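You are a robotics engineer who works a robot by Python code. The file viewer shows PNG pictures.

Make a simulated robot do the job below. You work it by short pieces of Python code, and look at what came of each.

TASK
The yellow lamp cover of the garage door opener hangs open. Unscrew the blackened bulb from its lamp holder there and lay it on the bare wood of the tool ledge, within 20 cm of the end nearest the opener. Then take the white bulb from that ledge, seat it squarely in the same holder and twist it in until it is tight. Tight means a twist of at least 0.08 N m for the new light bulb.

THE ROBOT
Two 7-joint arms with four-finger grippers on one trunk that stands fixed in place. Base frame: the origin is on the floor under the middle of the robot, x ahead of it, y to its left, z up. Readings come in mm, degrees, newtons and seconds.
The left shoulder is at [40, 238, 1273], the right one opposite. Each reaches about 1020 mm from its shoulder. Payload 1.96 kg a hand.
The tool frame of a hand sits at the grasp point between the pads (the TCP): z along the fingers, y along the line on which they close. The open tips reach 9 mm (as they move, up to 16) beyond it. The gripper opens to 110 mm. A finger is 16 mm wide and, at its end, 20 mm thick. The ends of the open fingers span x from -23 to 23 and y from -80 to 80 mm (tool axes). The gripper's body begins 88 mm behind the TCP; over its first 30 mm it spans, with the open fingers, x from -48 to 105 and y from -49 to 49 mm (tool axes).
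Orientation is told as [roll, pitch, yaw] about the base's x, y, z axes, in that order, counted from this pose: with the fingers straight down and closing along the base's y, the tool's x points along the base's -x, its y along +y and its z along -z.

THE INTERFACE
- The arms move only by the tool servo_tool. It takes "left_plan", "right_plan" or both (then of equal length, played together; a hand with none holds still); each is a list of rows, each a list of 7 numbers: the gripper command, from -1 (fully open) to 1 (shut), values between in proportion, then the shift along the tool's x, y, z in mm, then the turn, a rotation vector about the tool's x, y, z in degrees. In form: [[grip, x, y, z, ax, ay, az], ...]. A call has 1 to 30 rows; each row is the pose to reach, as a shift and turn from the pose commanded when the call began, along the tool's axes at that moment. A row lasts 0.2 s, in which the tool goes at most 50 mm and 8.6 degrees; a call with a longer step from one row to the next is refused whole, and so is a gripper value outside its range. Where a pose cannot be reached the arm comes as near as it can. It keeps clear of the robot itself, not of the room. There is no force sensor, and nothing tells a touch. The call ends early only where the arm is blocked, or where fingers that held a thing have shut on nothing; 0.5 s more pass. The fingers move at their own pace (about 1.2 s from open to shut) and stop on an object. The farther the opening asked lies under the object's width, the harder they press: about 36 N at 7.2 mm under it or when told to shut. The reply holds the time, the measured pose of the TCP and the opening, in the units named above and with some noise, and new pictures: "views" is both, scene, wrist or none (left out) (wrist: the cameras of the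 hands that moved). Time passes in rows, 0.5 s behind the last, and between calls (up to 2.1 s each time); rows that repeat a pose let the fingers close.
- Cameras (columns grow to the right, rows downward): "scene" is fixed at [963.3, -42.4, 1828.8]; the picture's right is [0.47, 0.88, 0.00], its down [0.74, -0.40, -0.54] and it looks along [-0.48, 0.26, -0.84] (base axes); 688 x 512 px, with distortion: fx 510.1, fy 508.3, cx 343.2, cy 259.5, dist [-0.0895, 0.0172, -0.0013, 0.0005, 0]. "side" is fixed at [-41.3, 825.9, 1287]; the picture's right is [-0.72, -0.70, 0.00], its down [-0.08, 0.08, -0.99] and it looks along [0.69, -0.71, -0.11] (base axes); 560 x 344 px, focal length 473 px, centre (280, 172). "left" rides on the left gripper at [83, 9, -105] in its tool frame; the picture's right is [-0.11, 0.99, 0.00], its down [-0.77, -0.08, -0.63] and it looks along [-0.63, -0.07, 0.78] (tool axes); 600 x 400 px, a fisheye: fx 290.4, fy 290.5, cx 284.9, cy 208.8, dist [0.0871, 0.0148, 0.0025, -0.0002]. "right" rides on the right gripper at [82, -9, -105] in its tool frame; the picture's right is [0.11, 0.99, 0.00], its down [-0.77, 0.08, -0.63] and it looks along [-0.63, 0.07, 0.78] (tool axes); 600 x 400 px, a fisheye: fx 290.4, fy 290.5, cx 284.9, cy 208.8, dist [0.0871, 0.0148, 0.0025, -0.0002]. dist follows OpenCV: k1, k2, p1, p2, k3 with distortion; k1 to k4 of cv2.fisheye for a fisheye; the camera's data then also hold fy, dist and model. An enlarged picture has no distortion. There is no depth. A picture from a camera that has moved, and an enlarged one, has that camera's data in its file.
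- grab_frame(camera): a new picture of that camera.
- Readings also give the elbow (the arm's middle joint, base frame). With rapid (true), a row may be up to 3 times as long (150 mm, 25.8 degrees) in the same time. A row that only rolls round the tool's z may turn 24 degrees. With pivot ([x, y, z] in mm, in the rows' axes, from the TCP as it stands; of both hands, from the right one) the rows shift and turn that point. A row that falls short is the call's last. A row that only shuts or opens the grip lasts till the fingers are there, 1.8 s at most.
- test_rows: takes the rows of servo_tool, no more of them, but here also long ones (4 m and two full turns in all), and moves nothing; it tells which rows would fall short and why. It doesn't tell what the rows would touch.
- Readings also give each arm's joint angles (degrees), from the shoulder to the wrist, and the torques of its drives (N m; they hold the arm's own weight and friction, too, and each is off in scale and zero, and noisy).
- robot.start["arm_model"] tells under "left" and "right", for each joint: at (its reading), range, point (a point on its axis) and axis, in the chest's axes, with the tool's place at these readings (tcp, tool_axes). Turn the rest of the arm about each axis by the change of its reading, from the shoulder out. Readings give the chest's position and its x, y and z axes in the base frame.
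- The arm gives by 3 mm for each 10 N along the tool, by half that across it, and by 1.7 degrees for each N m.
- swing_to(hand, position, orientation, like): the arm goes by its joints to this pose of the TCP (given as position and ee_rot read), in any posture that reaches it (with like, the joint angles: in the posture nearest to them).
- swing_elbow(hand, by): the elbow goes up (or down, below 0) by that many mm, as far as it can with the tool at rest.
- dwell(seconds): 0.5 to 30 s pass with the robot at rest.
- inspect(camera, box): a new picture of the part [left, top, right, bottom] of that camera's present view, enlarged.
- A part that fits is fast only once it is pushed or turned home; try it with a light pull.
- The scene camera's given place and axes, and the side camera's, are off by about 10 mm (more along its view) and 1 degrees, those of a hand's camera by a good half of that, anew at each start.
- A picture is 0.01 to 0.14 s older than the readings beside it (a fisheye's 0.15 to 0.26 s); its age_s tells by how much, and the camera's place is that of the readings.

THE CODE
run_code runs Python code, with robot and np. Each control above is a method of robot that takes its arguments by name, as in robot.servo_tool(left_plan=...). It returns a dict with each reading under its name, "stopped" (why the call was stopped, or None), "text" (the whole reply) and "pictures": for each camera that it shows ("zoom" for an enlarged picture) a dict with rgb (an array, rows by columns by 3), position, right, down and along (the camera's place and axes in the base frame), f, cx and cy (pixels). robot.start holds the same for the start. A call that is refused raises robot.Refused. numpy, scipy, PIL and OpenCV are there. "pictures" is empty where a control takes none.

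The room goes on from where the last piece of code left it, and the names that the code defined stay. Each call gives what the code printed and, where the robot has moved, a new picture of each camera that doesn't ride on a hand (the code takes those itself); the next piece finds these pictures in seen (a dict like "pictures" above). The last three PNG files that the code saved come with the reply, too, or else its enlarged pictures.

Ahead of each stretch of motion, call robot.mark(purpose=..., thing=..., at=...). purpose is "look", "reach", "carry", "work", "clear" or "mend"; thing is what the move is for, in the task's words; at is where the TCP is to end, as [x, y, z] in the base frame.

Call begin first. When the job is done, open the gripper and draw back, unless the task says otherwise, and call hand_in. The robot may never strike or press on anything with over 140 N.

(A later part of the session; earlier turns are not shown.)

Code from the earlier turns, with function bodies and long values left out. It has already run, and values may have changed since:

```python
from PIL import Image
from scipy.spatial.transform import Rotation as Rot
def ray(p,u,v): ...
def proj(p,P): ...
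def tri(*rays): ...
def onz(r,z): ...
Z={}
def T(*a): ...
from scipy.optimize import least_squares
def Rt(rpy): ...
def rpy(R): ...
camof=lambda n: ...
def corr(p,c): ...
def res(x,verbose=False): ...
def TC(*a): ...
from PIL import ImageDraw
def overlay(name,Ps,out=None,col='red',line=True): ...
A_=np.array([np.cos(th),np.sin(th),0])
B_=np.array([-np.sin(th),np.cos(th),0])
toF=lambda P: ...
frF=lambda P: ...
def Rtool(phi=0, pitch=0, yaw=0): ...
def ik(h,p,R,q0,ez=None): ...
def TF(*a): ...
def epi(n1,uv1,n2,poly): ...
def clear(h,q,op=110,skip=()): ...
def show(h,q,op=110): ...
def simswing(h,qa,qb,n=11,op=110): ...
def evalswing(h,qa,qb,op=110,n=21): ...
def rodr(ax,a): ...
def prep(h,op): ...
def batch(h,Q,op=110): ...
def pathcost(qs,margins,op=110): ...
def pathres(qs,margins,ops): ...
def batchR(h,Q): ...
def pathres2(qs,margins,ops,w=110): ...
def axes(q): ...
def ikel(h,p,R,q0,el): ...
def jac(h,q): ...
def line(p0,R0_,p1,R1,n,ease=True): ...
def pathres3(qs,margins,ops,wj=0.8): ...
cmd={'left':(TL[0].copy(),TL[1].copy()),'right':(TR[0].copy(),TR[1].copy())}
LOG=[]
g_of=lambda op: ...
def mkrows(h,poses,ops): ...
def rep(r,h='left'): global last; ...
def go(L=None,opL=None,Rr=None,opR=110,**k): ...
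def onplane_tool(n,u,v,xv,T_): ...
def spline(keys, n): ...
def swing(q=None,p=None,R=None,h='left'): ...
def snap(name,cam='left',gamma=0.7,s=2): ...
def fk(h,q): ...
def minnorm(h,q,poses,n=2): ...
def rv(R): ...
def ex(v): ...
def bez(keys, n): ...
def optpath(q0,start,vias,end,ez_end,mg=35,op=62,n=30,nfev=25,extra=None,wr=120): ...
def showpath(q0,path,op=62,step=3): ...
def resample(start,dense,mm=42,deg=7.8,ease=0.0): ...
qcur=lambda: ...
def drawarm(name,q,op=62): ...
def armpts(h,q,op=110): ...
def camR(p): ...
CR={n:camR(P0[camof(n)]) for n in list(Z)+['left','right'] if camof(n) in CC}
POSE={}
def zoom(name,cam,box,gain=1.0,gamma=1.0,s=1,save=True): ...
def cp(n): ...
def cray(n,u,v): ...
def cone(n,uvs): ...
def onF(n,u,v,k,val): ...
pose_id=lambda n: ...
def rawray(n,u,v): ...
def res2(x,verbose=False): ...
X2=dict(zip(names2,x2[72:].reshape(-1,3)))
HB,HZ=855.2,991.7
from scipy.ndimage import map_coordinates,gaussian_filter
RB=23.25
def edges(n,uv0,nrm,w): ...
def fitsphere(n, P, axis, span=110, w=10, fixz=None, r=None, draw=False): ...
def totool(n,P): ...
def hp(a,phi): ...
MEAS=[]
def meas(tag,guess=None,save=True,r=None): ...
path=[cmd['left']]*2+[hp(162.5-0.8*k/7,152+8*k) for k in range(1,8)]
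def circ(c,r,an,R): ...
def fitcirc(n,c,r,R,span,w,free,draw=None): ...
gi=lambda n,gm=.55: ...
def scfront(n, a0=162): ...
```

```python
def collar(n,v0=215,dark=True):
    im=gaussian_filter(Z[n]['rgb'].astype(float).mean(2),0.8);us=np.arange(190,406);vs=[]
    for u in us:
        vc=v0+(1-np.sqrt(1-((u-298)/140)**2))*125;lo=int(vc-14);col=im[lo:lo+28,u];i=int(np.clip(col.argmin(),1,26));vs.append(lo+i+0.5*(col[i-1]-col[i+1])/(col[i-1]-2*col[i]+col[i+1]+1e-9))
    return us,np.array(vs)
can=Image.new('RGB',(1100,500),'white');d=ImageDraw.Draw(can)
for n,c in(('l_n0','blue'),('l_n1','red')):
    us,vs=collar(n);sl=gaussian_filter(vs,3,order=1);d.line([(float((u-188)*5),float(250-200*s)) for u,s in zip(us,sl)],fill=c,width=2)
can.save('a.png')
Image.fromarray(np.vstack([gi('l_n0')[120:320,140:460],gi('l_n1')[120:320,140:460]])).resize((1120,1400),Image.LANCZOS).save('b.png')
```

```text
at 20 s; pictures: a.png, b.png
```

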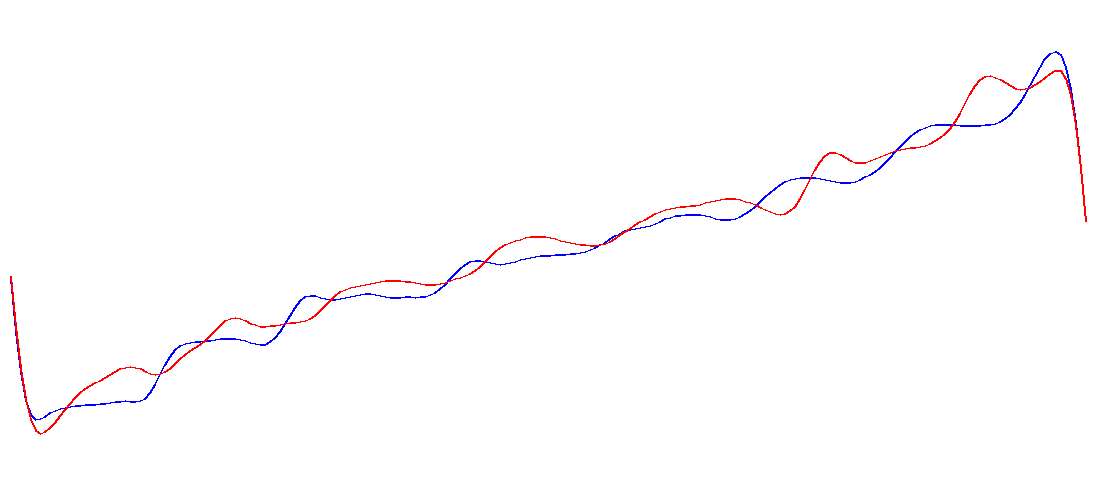

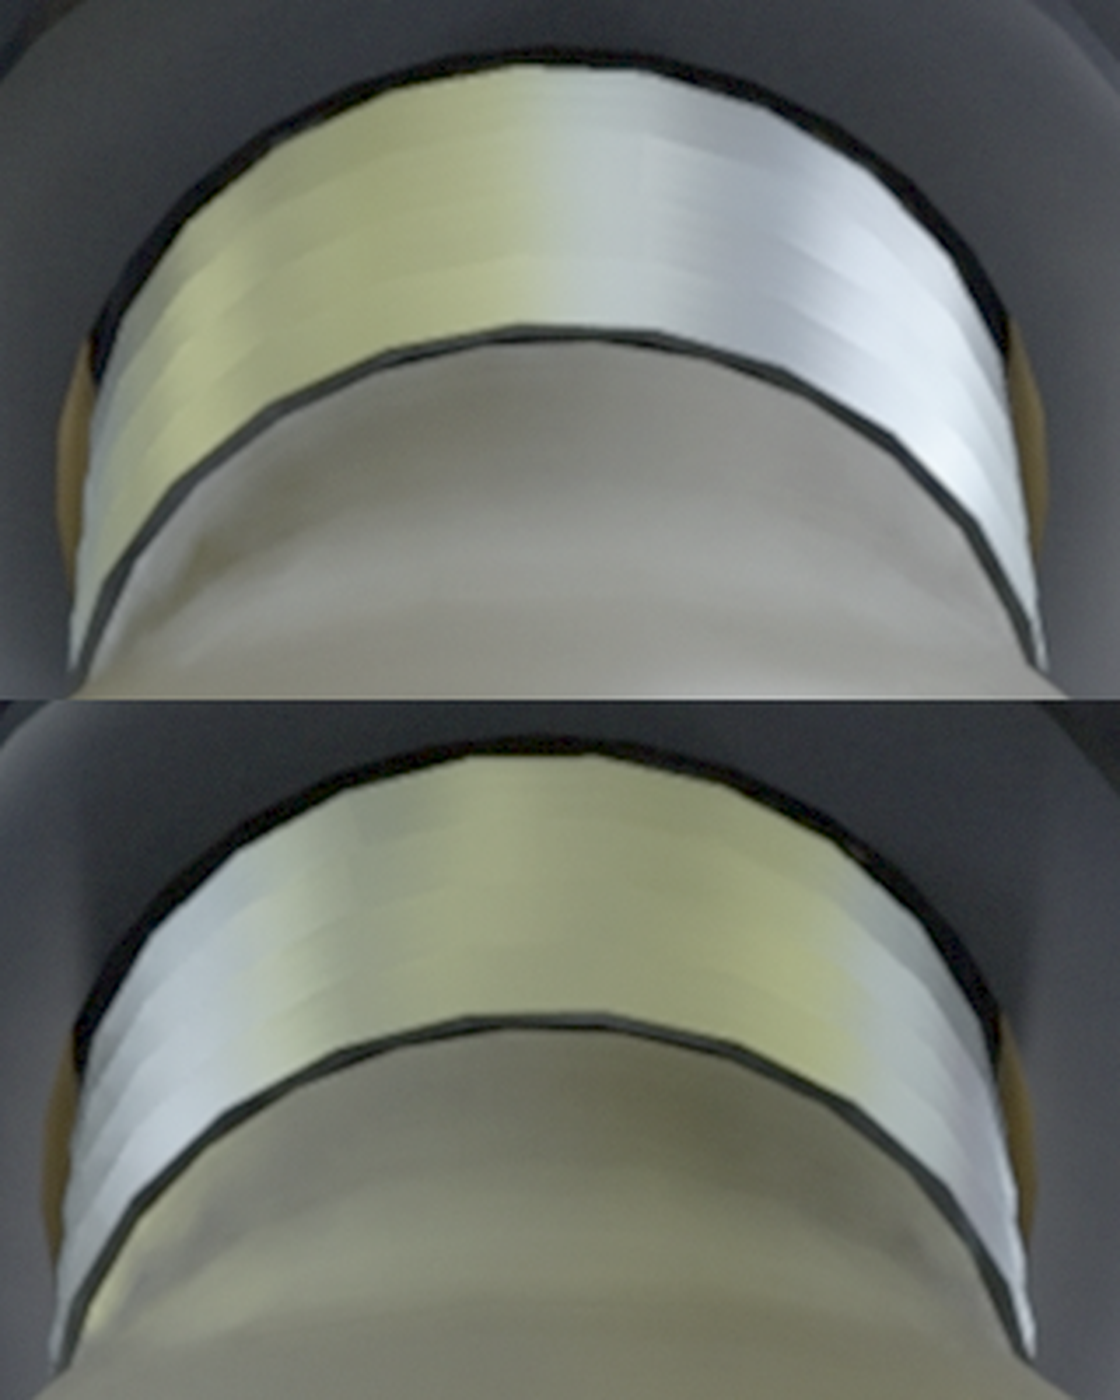

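```python
OPEN=52
def stroke(a0,a1,ph0,ph1,grip,back=True,nb=4,nf=7):
    # let go, roll back to ph0, grip, turn to ph1 while going from a0 to a1
    path=[];ops=[]
    if back:
        pa=toF(cmd['left'][0])[0];ph=PH[0]
        path+=[cmd['left']];ops+=[OPEN]
        for s in(0.2,0.55,0.87):path+=[(cmd['left'][0],Rtool(ph+(ph0-ph)*s))];ops+=[OPEN]
        path+=[hp(a0,ph0)];ops+=[OPEN]
    path+=[hp(a0,ph0)];ops+=[grip]
    path+=[hp(a0+(a1-a0)*k/nf,ph0+(ph1-ph0)*k/nf) for k in range(1,nf+1)];ops+=[grip]*nf
    r=go(path,ops);PH[0]=ph1;return r
PH=[208]
r=stroke(162.5,161.5,151,210,35);meas('2',161);print(scfront('sc_m2',161))
```

```text
left t 23.9 stop None tcp [161.2 855.  991. ] err [-0.3 -0.2 -0.7] rot [-0.1  -0.1  -0.07] op 36.4
   q [ 31.5  42.8  -9.8  57.6 -69.   71.5 101.3] el [-214.  544. 1010.] tq [21.99, 20.63, 7.33, 6.98, 1.28, -0.18, -0.1]
   bulb in tool [ 2.49  2.   -0.42] 0.94 world(hand) [160.8 855.5 987.8] world(scene) [161.43 855.44 991.7 ] 0.71
(161.4, 0.06)
at 24 s; pictures: scene, side, m.png
```

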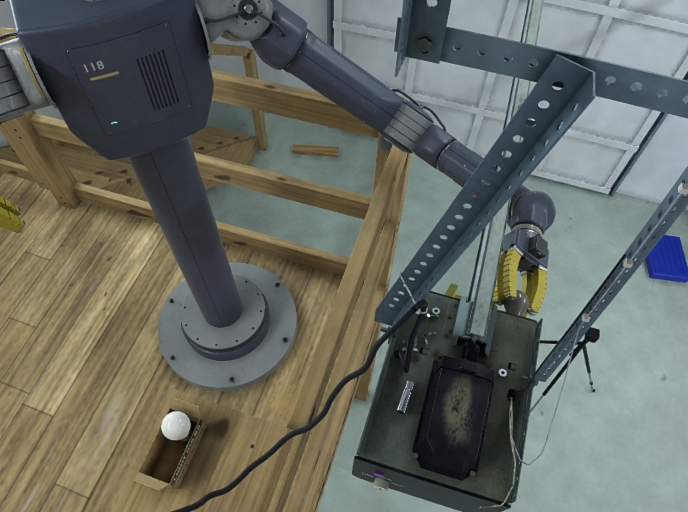

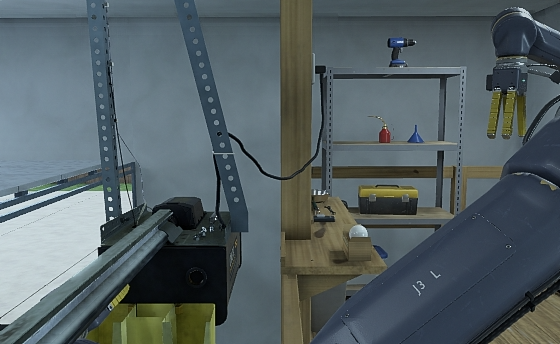

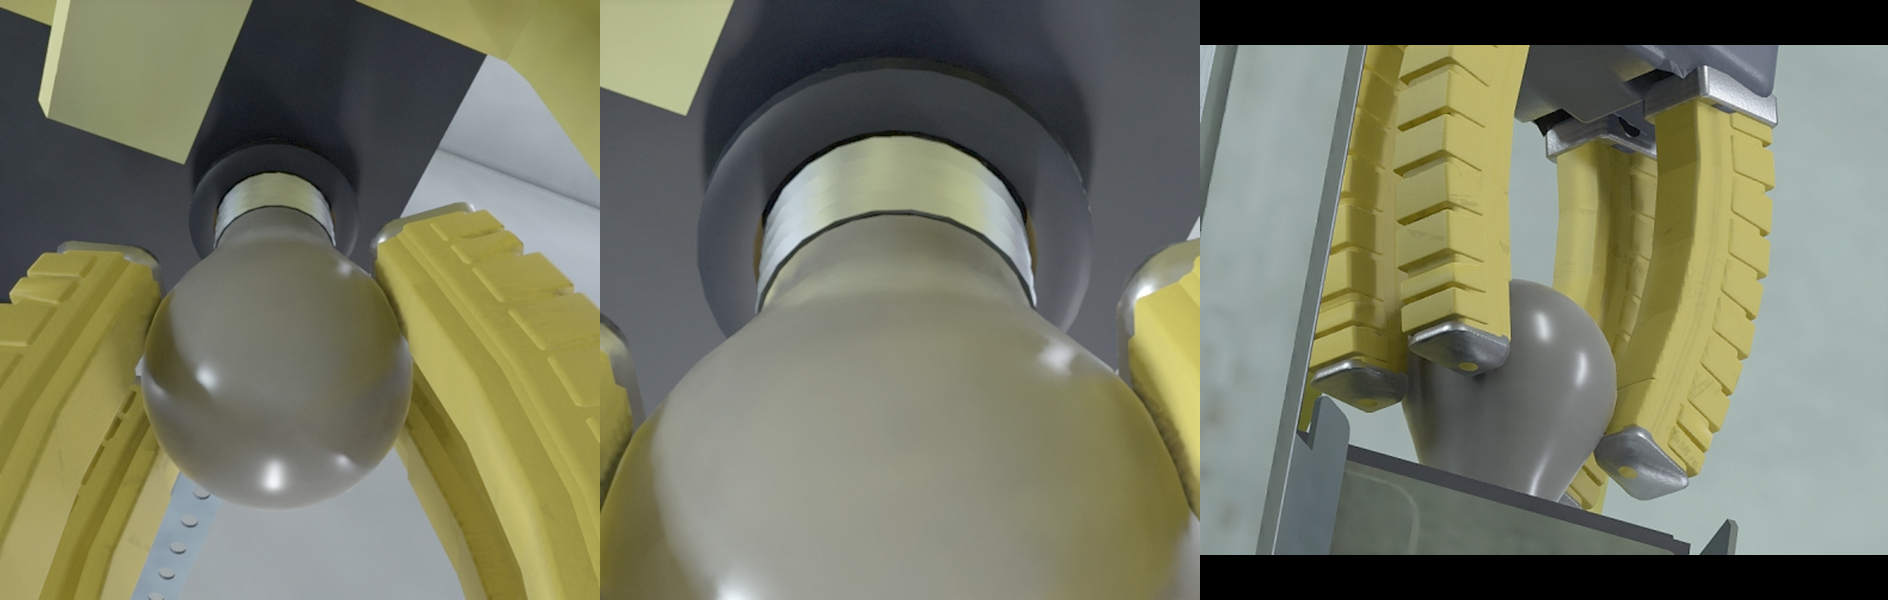

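```python
zoom('l_e1','left',[300,140,460,300],gamma=0.7)
zoom('l_e2','left',[110,150,270,310],gamma=0.7)
zoom('r_e','right',[515,270,585,325],gamma=0.7)
```

```text
at 24 s; pictures: l_e1.png, l_e2.png, r_e.png
```

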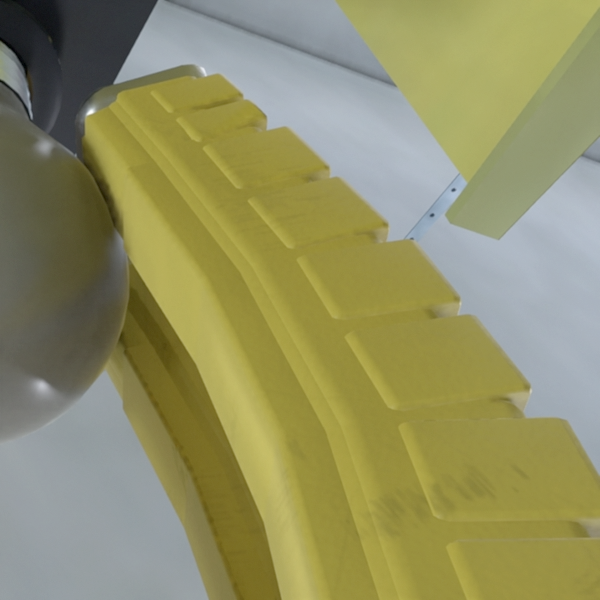

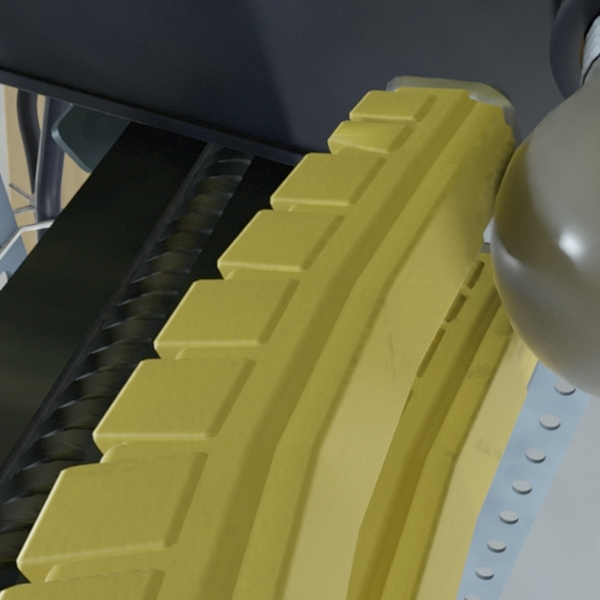

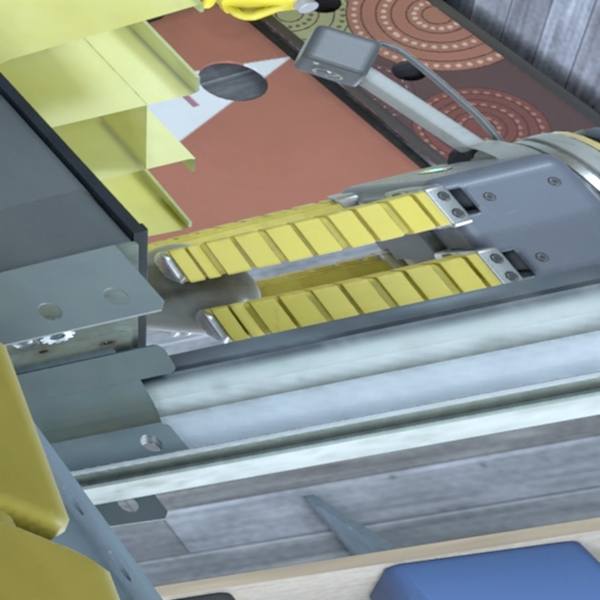

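```python
Tt=POSE['l_e1']
for n,uvs in(('l_e1',[(222,75),(242,97),(286,128),(329,168),(339,178),(387,224),(411,240),(459,298),(473,316),(530,386)]),('l_e2',[(367,92),(305,154),(259,211),(192,282),(155,342),(142,361),(94,434)])):
    print([tuple(onplane_tool(n,u,v,22.6,Tt)[1:].tolist()) for u,v in uvs])
print('pad step',onplane_tool('l_e1',128,165,20.5,Tt),onplane_tool('l_e2',463,165,20.5,Tt))
for k in('F2','F3'):print(k,totool('l_e1',X2[k]))
print('F3 seen',onF('l_e1',446,220,0,129.5),'F2 seen',onF('l_m2',184,164,0,129.5))
for n,uv in(('sc_m1',[(257,315),(158,353),(438,431)]),('sc_m2',[(267,321),(165,360),(428,427)])):
    print([totool(n,frF(onF(n,u,v,0,176.5))).round(1) for u,v in uv])
Image.fromarray(np.vstack([gi('l_n1')[120:320,140:460],gi('l_n2')[120:320,140:460]])).resize((960,1200),Image.LANCZOS).save('b.png')
print([ (r['time'],r['left_joint torques'][6]) for r in LOG])
```

```text
[(39.4, 11.8), (40.5, 5.7), (43.8, -2.5), (46.1, -11.6), (46.5, -13.7), (48.6, -22.6), (50.0, -25.5), (51.0, -34.5), (51.2, -37.1), (52.2, -46.0)]
[(-36.2, 12.1), (-41.0, -2.2), (-43.3, -13.6), (-46.9, -25.5), (-47.4, -34.4), (-47.7, -37.0), (-48.4, -46.0)]
pad step [20.5 24.6 -4.2] [ 20.5 -20.5  -4.9]
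F2 [ 53.246  -0.03  -31.991]
F3 [ 24.38   49.708 -32.112]
F3 seen [129.5 882.8 940.3] F2 seen [129.5 825.6 943.8]
[array([-13.6, -27.5,  15. ]), array([ 16.7, -27.9,  15. ]), array([-12.8,  27.4,  14.9])]
[array([-15.5, -25.5,  15.4]), array([ 15.7, -24.6,  15.4]), array([-15.8,  24.3,  15.3])]
[(1.9, 0.0), (1.9, 0.0), (4.4, -0.05), (6.8, 0.0), (10.4, -0.1), (13.7, -0.06), (15.5, -0.05), (17.0, -0.02), (19.7, -0.08), (23.9, -0.1)]
at 24 s; pictures: b.png
```

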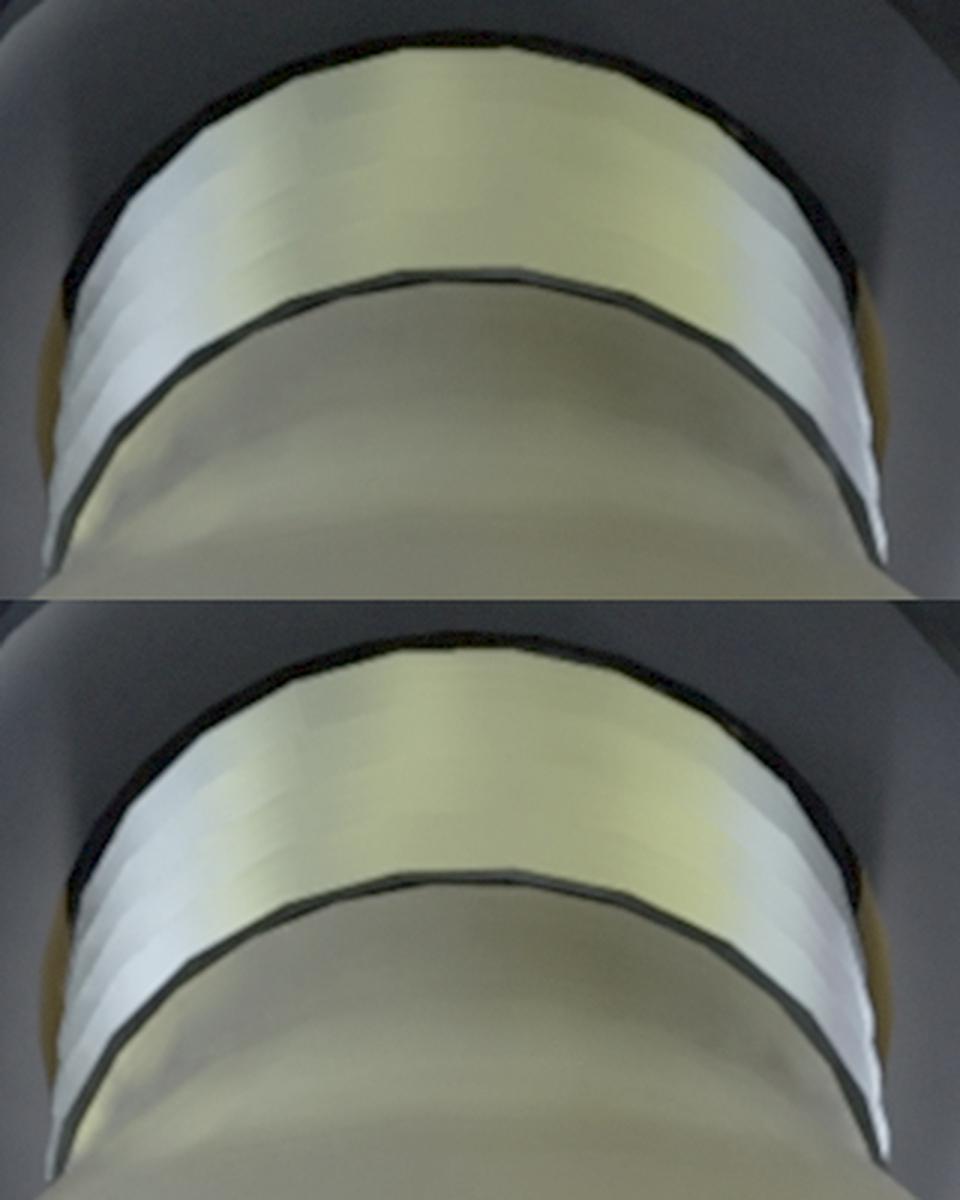

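```python
r=robot.grab_frame(camera='left');print(r.keys(),r['text'])
for i in range(4):
    p=robot.grab_frame(camera='left')['pictures']['left'];print(toF(p['position']),p['along'])
for n in('l_m0','l_m1','l_m2','l_n2','l_e1','l_c4','l_b1'):print(n,totool(n,Z[n]['position']),POSE[n][1].T@CR[n][:,2],toF(Z[n]['position']))
```

```text
dict_keys(['stopped', 'text', 'taken', 'pictures']) taken
[ 57.703 822.    913.8  ] [ 0.724 -0.378  0.578]
[ 57.703 822.    913.8  ] [ 0.724 -0.378  0.578]
[ 57.703 822.    913.8  ] [ 0.724 -0.378  0.578]
[ 57.703 822.    913.8  ] [ 0.724 -0.378  0.578]
l_m0 [  82.842    8.391 -103.617] [-0.627 -0.067  0.776] [ 59.836 902.077 921.4  ]
l_m1 [  84.966    7.744 -105.051] [-0.626 -0.064  0.777] [ 56.554 823.4   914.8  ]
l_m2 [  83.257    9.948 -103.571] [-0.627 -0.068  0.776] [ 57.703 822.    913.8  ]
l_n2 [  83.257    9.948 -103.571] [-0.627 -0.068  0.776] [ 57.703 822.    913.8  ]
l_e1 [  83.257    9.948 -103.571] [-0.627 -0.068  0.776] [ 57.703 822.    913.8  ]
l_c4 [  83.164    7.893 -104.05 ] [-0.627 -0.068  0.777] [ -4.452 902.635 922.9  ]
l_b1 [  84.023    8.815 -104.015] [-0.626 -0.068  0.777] [-87.321 797.67  882.8  ]
at 24 s; pictures: none, as the robot has not moved
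```

```python
RM=Rot.from_matrix([POSE[n][1].T@CR[n] for n in('l_m0','l_m1','l_m2','l_c4','l_b1')]).mean().as_matrix();PM=np.array([83.3,8.5,-104.4])
def hpose(n):
    R=CR[n]@RM.T;return Z[n]['position']-R@PM,R
def totool(n,P):
    p,R=hpose(n) if camof(n)=='left' else POSE[n];return R.T@(P-p)
for n in('l_m0','l_m1','l_m2'):print(totool(n,fitsphere(n,hpose(n)[0],A_,w=14)[0]))
OPEN=46
r=stroke(162.0,160.3,157,210,28);meas('3',161);print(scfront('sc_m3',161))
Image.fromarray(np.vstack([gi('l_n2')[120:320,140:460],gi('l_n3')[120:320,140:460]])).resize((960,1200),Image.LANCZOS).save('b.png')
```

```text
[0.329 0.732 0.26 ]
[ 1.776  0.585 -0.574]
[ 2.171  0.725 -0.928]
left t 28.4 stop None tcp [161.  855.2 991.4] err [ 0.7 -0.  -0.3] rot [ 0.   -0.05  0.01] op 33.3
   q [ 31.3  42.4  -8.7  57.8 -70.3  71.9 101.8] el [-217.  543. 1007.] tq [21.76, 21.37, 8.1, 6.16, 1.36, -0.25, 0.05]
   bulb in tool [ 0.85  0.49 -0.35] 0.89 world(hand) [161.4 856.3 989.7] world(scene) [160.67 855.71 991.7 ] 0.69
(160.86, 0.01)
at 28 s; pictures: scene, side, m.png, b.png
```

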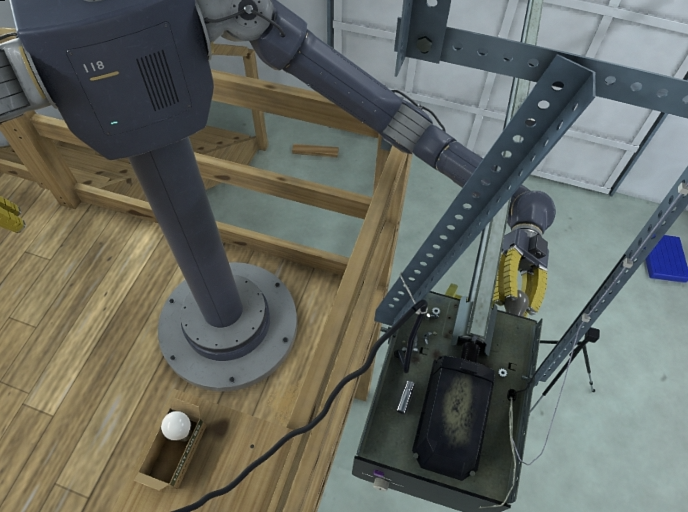

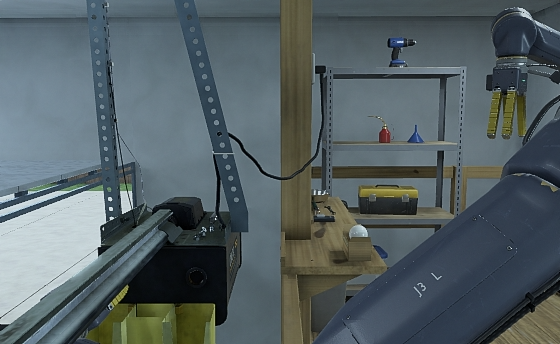

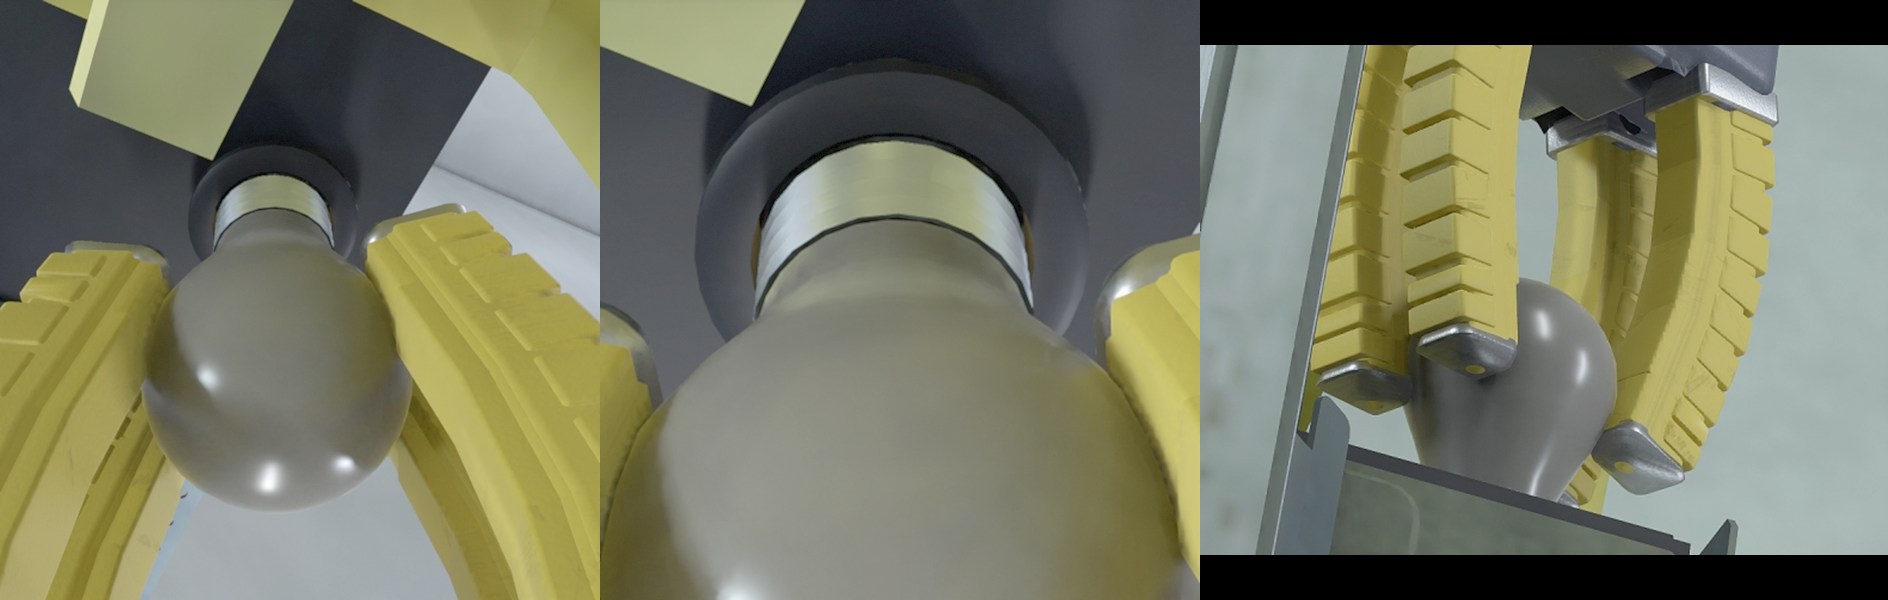

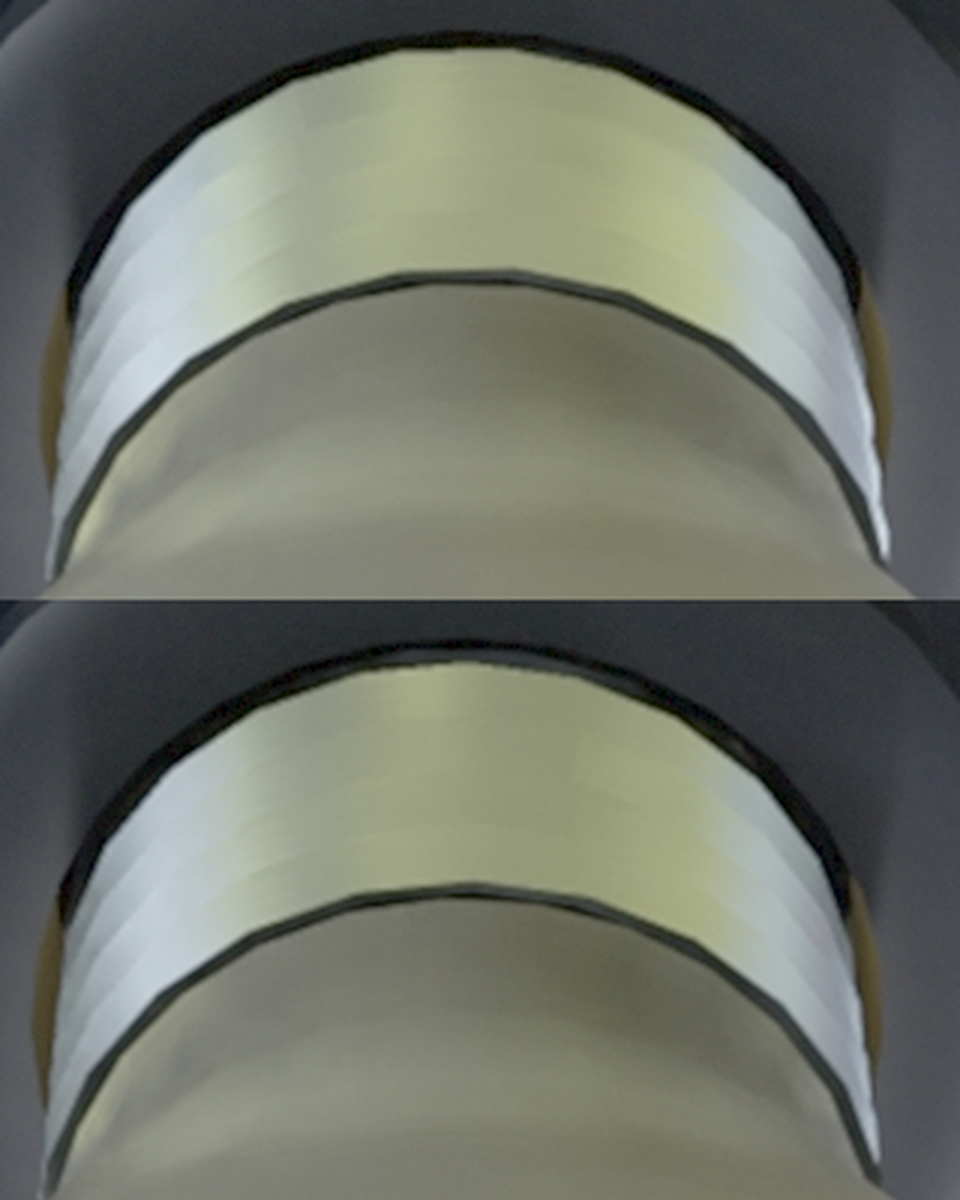

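```python
apos=160.86;k=4
while k<9:
    a0=apos+0.6
    r=stroke(a0,a0-2.4,150,211,28);meas(str(k),apos-1);an,sd=scfront('sc_m%d'%k,apos-1);print(k,'a',an,sd,'advance',round(apos-an,2))
    adv=apos-an;apos=an;k+=1
    if r['stopped'] or abs(adv-0.615)>0.13 or sd>0.1 or not 995<r['left_elbow'][2]<1025:break
```

```text
left t 33.0 stop None tcp [161.3 854.9 992. ] err [ 2.3 -0.3  0.3] rot [ 0.    0.1  -0.03] op 33.3
   q [ 31.3  42.7  -9.1  57.9 -69.8  71.7 102.7] el [-217.  542. 1011.] tq [21.35, 21.79, 8.04, 7.28, 1.46, 0.23, -0.03]
   bulb in tool [ 1.3  0.6 -0.4] 0.84 world(hand) [161.3 854.9 989.7] world(scene) [160.29 855.38 991.7 ] 0.65
4 a 160.21 0.02 advance 0.65
left t 37.2 stop None tcp [161.  854.9 992. ] err [ 2.6 -0.3  0.3] rot [-0.2   0.05 -0.21] op 32.6
   q [ 31.4  42.5  -8.6  57.6 -70.5  72.4 102.7] el [-215.  547. 1008.] tq [21.98, 21.83, 6.71, 5.77, 1.1, 0.0, -0.03]
   bulb in tool [ 1.4   0.66 -0.73] 0.82 world(hand) [160.7 854.9 989.6] world(scene) [159.52 855.45 991.7 ] 0.63
5 a 159.67 0.05 advance 0.54
left t 41.4 stop None tcp [158.5 854.7 992. ] err [ 0.6 -0.5  0.3] rot [ 0.   -0.1   0.03] op 33.2
   q [ 31.2  42.6  -8.7  57.8 -70.   72.  102.4] el [-214.  542. 1008.] tq [22.23, 22.66, 8.24, 5.88, 1.38, -0.34, -0.06]
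   bulb in tool [ 1.24  0.61 -0.29] 0.9 world(hand) [158.2 855.5 989.8] world(scene) [158.86 855.65 991.7 ] 0.71
6 a 159.05 0.05 advance 0.62
left t 45.6 stop None tcp [158.5 854.8 992.4] err [ 1.2 -0.4  0.7] rot [ 0.2  -0.1  -0.07] op 32.9
   q [ 31.1  42.4  -8.1  57.9 -70.7  72.2 102.5] el [-214.  543. 1008.] tq [20.68, 20.94, 6.27, 6.33, 1.11, 0.37, -0.05]
   bulb in tool [ 1.88  0.53 -1.15] 0.85 world(hand) [157.4 855.2 989.7] world(scene) [158.87 855.12 991.7 ] 0.77
7 a 158.46 0.05 advance 0.59
left t 49.8 stop None tcp [158.8 855.8 992. ] err [2.1 0.6 0.3] rot [-0.1  -0.15 -0.16] op 32.9
   q [ 31.2  42.6  -8.6  57.7 -70.   72.3 102.4] el [-216.  543. 1008.] tq [20.82, 23.3, 8.87, 6.52, 1.31, -0.56, 0.04]
   bulb in tool [ 1.01  0.65 -0.54] 0.82 world(hand) [157.3 856.5 989.9] world(scene) [157.92 855.44 991.7 ] 0.69
8 a 157.88 0.06 advance 0.58
at 50 s; pictures: scene, side, m.png
```

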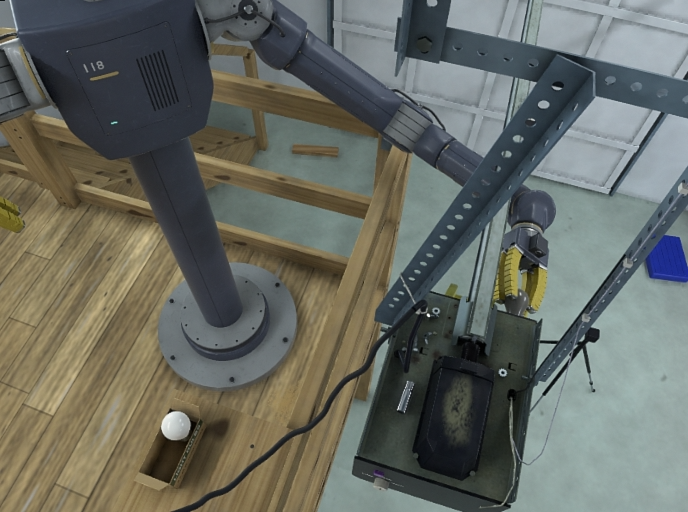

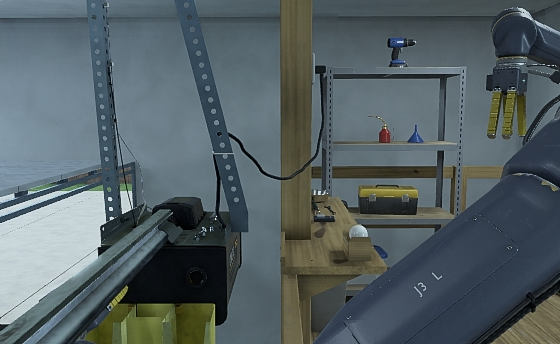

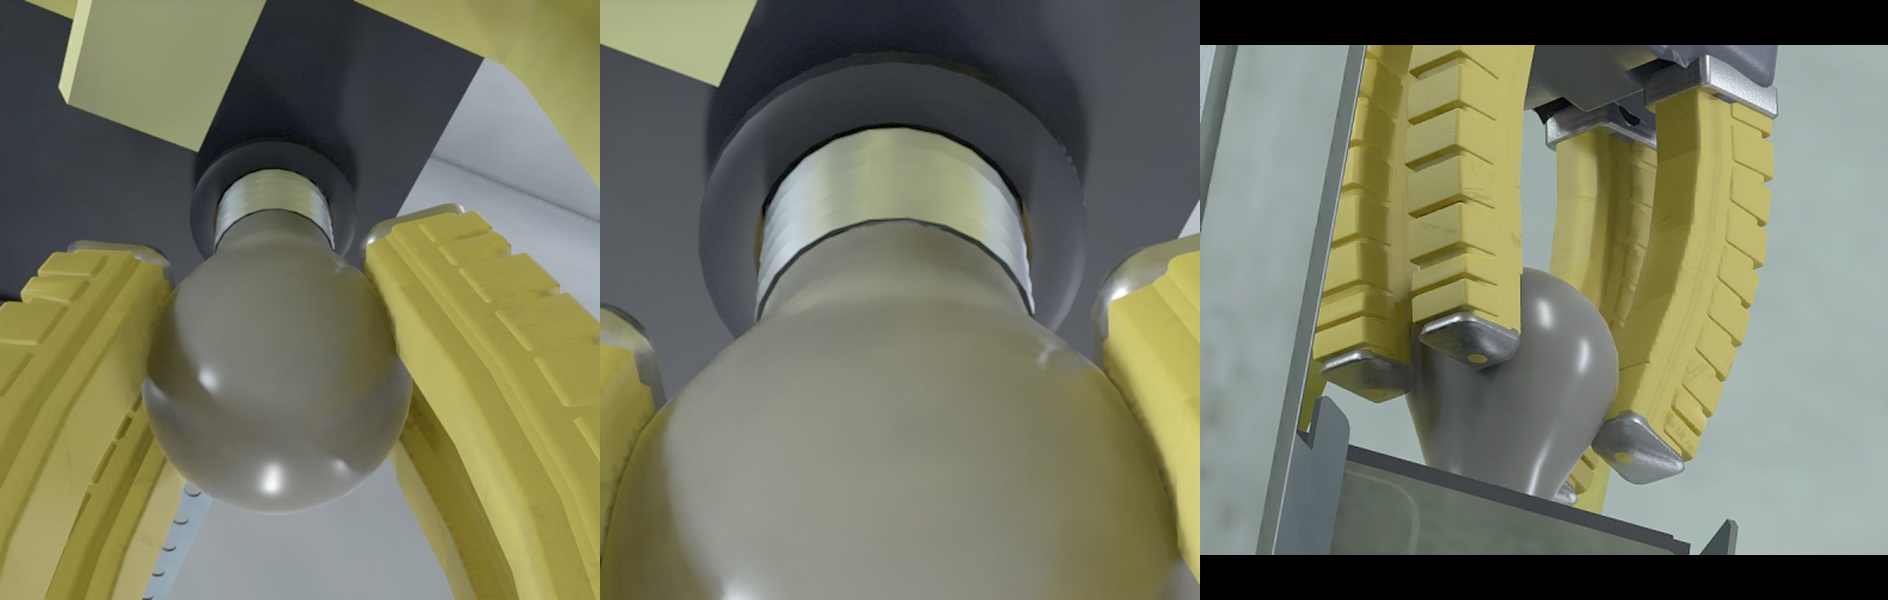

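```python
while k<15:
    a0=apos+0.6
    r=stroke(a0,a0-2.4,149,212,28);meas(str(k),apos-1);an,sd=scfront('sc_m%d'%k,apos-1);print(k,'a',an,sd,'advance',round(apos-an,2))
    adv=apos-an;apos=an;k+=1
    if r['stopped'] or abs(adv-0.625)>0.13 or sd>0.12 or not 995<r['left_elbow'][2]<1025:break
```

```text
left t 54.0 stop None tcp [158.3 855.8 992. ] err [2.3 0.6 0.3] rot [-0.2   0.05 -0.22] op 32.4
   q [ 31.   42.6  -8.2  58.1 -70.7  72.2 104.1] el [-216.  543. 1007.] tq [20.07, 21.12, 7.76, 6.85, 1.38, 0.5, -0.09]
   bulb in tool [ 0.8   0.55 -0.77] 0.95 world(hand) [157.9 855.5 989.6] world(scene) [157.65 855.19 991.7 ] 0.79
9 a 157.24 0.05 advance 0.64
left t 58.3 stop None tcp [159.1 854.6 990.8] err [ 3.7 -0.6 -0.9] rot [-0.2  -0.05 -0.18] op 33.0
   q [ 31.   42.8  -8.7  57.9 -70.   72.1 103.8] el [-219.  542. 1009.] tq [22.44, 22.62, 7.73, 6.01, 1.06, -0.44, -0.15]
   bulb in tool [ 2.39  0.51 -1.88] 0.77 world(hand) [157.  855.5 988.6] world(scene) [156.92 855.23 991.7 ] 0.76
10 a 156.64 0.06 advance 0.6
left t 62.5 stop None tcp [159.  854.8 991.1] err [ 4.2 -0.4 -0.6] rot [-0.1  -0.11 -0.17] op 33.0
   q [ 31.   42.5  -8.   57.8 -70.8  72.6 103.7] el [-216.  541. 1009.] tq [21.39, 21.54, 8.16, 6.5, 1.62, -0.02, 0.04]
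   bulb in tool [ 1.63  0.64 -1.36] 0.84 world(hand) [155.8 855.  990. ] world(scene) [156.17 855.29 991.7 ] 0.74
11 a 156.0 0.05 advance 0.64
left t 66.9 stop None tcp [156.1 854.2 992.6] err [ 1.9 -1.   0.9] rot [ 0.2  -0.05  0.02] op 33.0
   q [ 30.8  42.7  -8.2  58.1 -70.3  72.2 103.6] el [-219.  541. 1009.] tq [20.96, 22.28, 6.86, 7.19, 1.47, 0.72, 0.02]
   bulb in tool [ 1.07  0.48 -0.89] 0.92 world(hand) [155.6 855.1 990.4] world(scene) [155.75 855.06 991.7 ] 0.74
12 a 155.37 0.05 advance 0.63
left t 71.8 stop None tcp [155.4 856.6 991.7] err [1.8 1.4 0. ] rot [-0.3  0.  -0. ] op 33.0
   q [ 30.9  43.   -8.7  58.1 -69.6  72.  103.8] el [-219.  546. 1007.] tq [20.35, 22.93, 7.69, 4.92, 0.9, -0.17, -0.03]
   bulb in tool [ 0.96  0.58 -0.62] 0.89 world(hand) [154.5 855.7 991. ] world(scene) [154.86 855.31 991.7 ] 0.65
13 a 154.73 0.06 advance 0.64
left t 76.0 stop None tcp [153.4 855.6 991.6] err [ 0.5  0.4 -0.1] rot [-0.1  -0.11  0.03] op 34.0
   q [ 30.6  42.6  -7.6  58.1 -70.7  72.6 103.7] el [-217.  543. 1005.] tq [20.88, 21.58, 6.13, 6.79, 1.41, 0.92, -0.04]
   bulb in tool [ 1.    0.55 -0.08] 0.9 world(hand) [154.5 855.2 991.1] world(scene) [154.2  855.35 991.7 ] 0.66
14 a 154.07 0.02 advance 0.66
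at 76 s; pictures: scene, side, m.png
```

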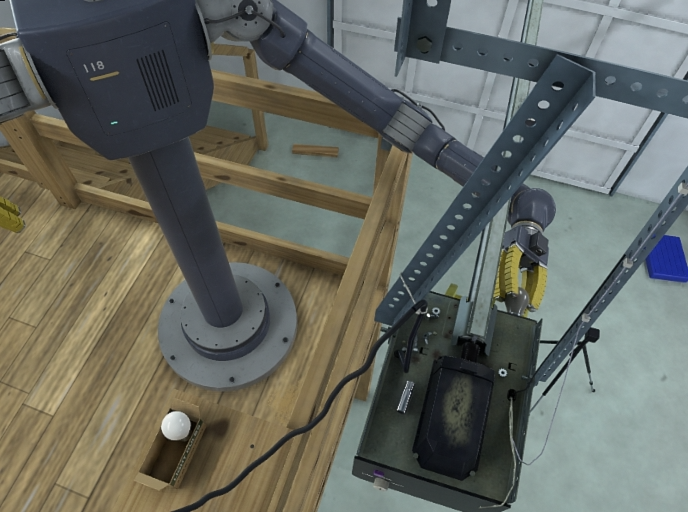

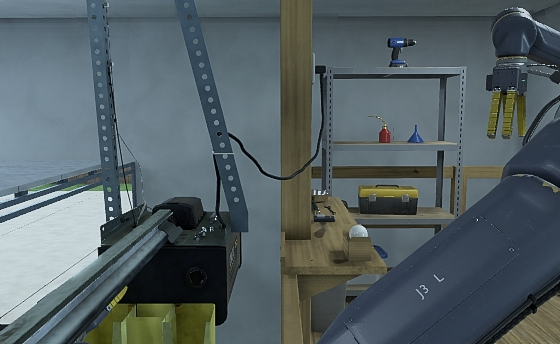

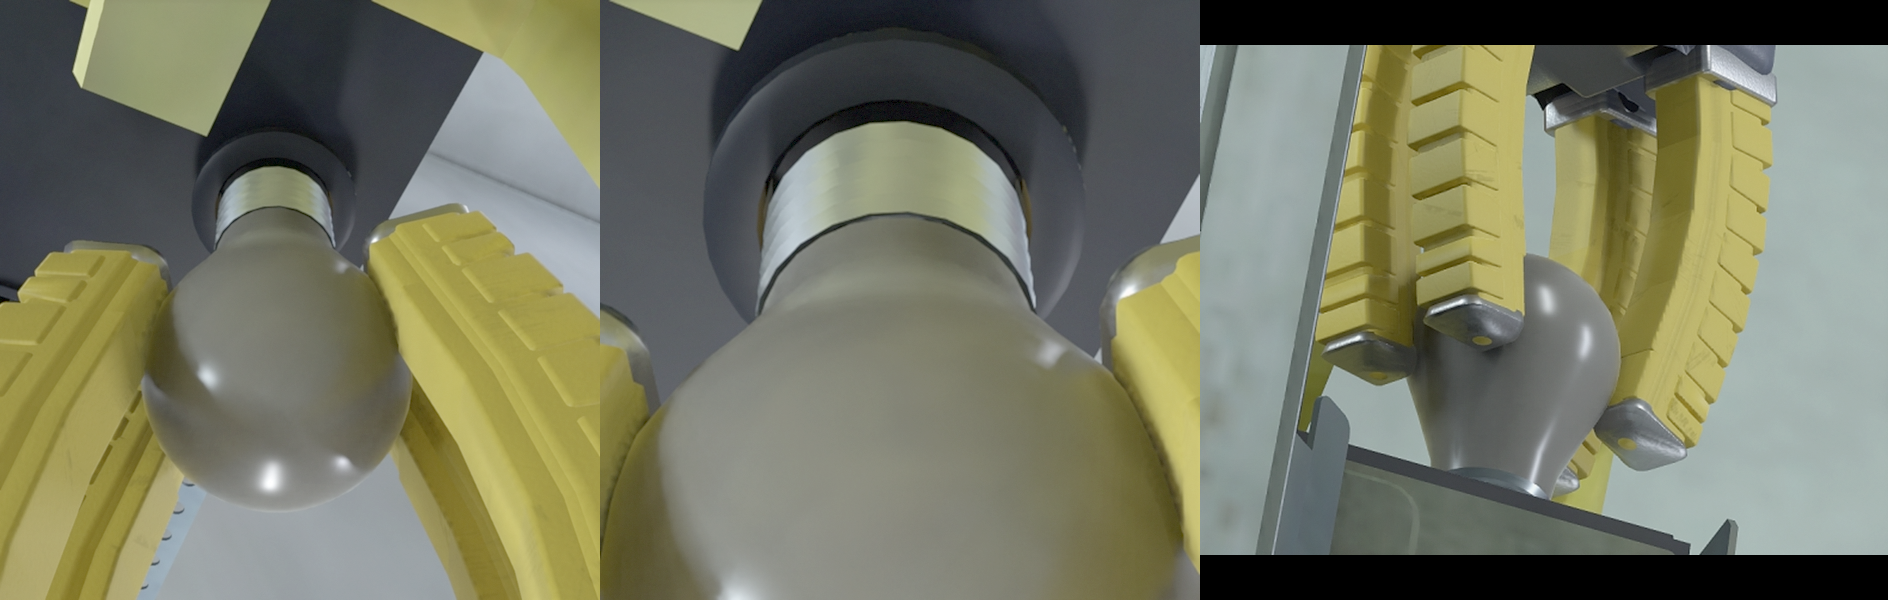

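```python
r=go([hp(151.7,213),hp(150.5,214)],28);meas('14p',153.5);print(scfront('sc_m14p',153))
```

```text
left t 76.7 stop None tcp [153.3 855.6 991.6] err [ 2.8  0.4 -0.1] rot [-0.3   0.06 -0.22] op 33.6
   q [ 30.7  42.8  -8.   58.1 -70.5  72.6 105.8] el [-217.  542. 1007.] tq [20.67, 23.09, 7.39, 6.21, 1.3, 0.46, 0.03]
   bulb in tool [0.92 0.59 0.02] 0.9 world(hand) [154.7 855.2 990.7] world(scene) [153.99 855.59 991.7 ] 0.68
(154.02, 0.08)
at 77 s; pictures: scene, side, m.png
```

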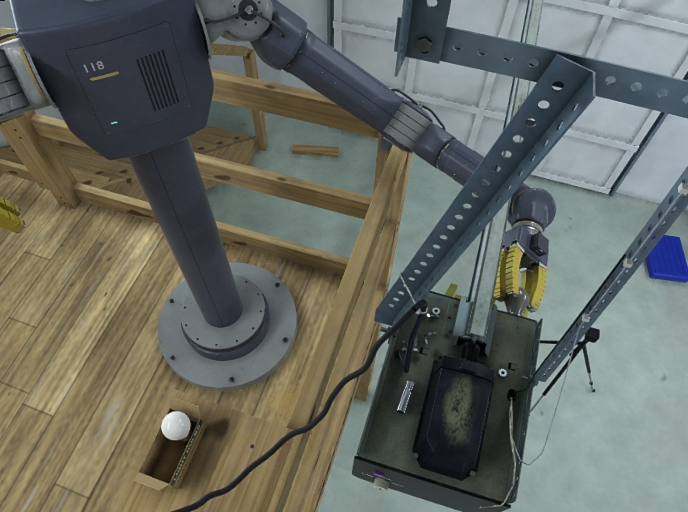

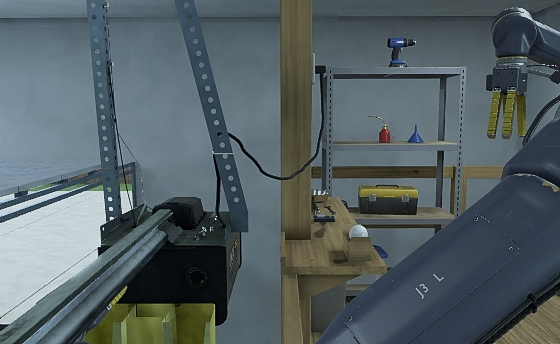

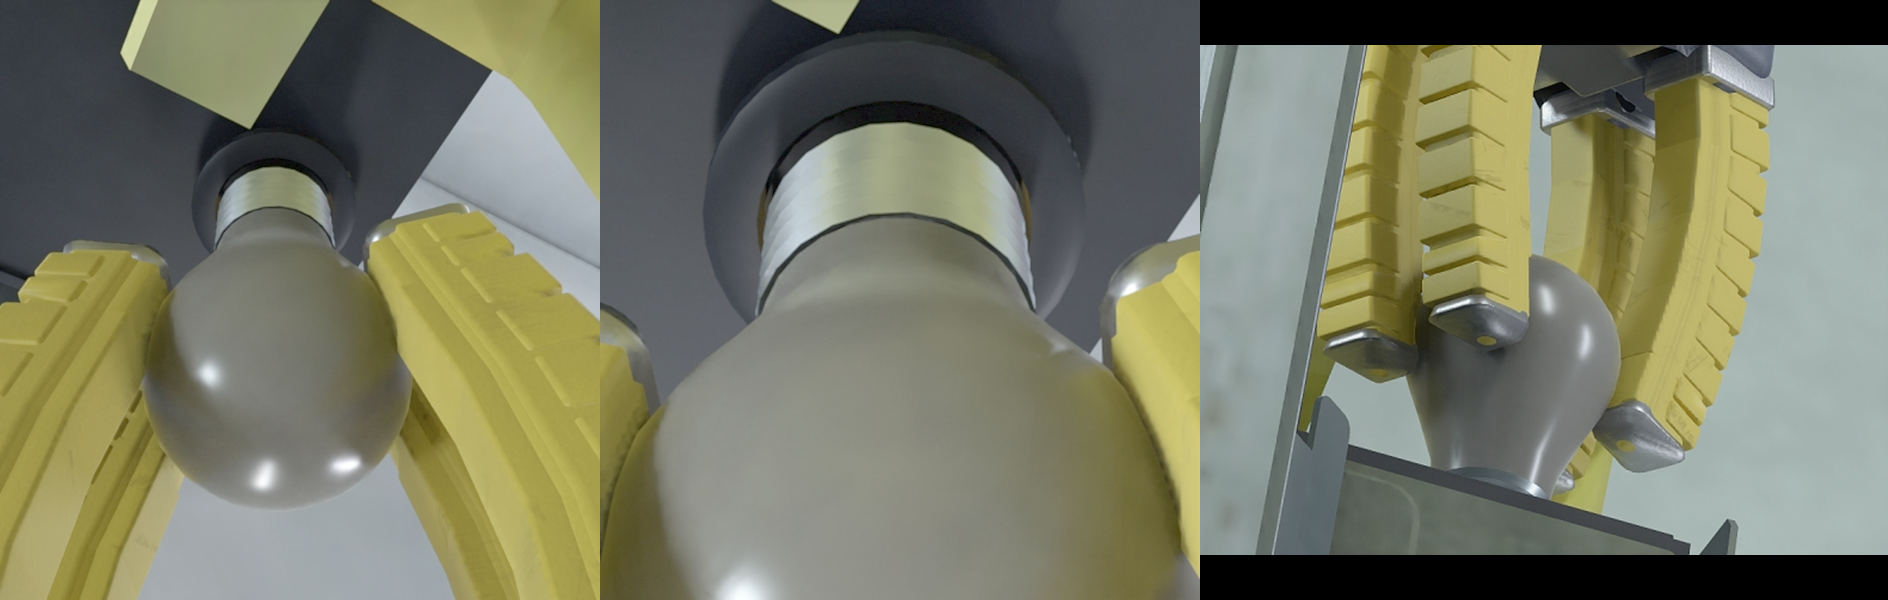

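```python
apos=154.03
def stroke2(a0,a1,ph0,ph1,grip,nf=8):
    ph=PH[0];path=[hp(a0,ph),hp(a0,ph)]+[hp(a0,ph+(ph0-ph)*s) for s in(0.2,0.55,0.87,1,1)];ops=[grip]+[OPEN]*5+[grip]
    path+=[hp(a0+(a1-a0)*k/nf,ph0+(ph1-ph0)*k/nf) for k in range(1,nf+1)];ops+=[grip]*nf
    r=go(path,ops);PH[0]=ph1;return r
a0=apos+0.6
r=stroke2(a0,a0-3.2,149,212,28);meas(str(k),apos-1);an,sd=scfront('sc_m%d'%k,apos-1.5);print(k,'a',an,sd,'advance',round(apos-an,2));apos=an;k+=1
```

```text
left t 81.2 stop None tcp [153.7 855.5 991.4] err [ 2.2  0.3 -0.3] rot [ 0.2  -0.26 -0.02] op 32.4
   q [ 30.5  42.4  -7.3  58.2 -71.   72.6 103.6] el [-219.  541. 1008.] tq [20.91, 22.28, 7.6, 6.53, 1.41, 0.36, -0.02]
   bulb in tool [ 0.24  0.54 -0.55] 0.89 world(hand) [154.5 856.3 991.2] world(scene) [153.9  854.99 991.7 ] 0.76
15 a 153.47 0.06 advance 0.56
at 81 s; pictures: scene, side, m.png
```

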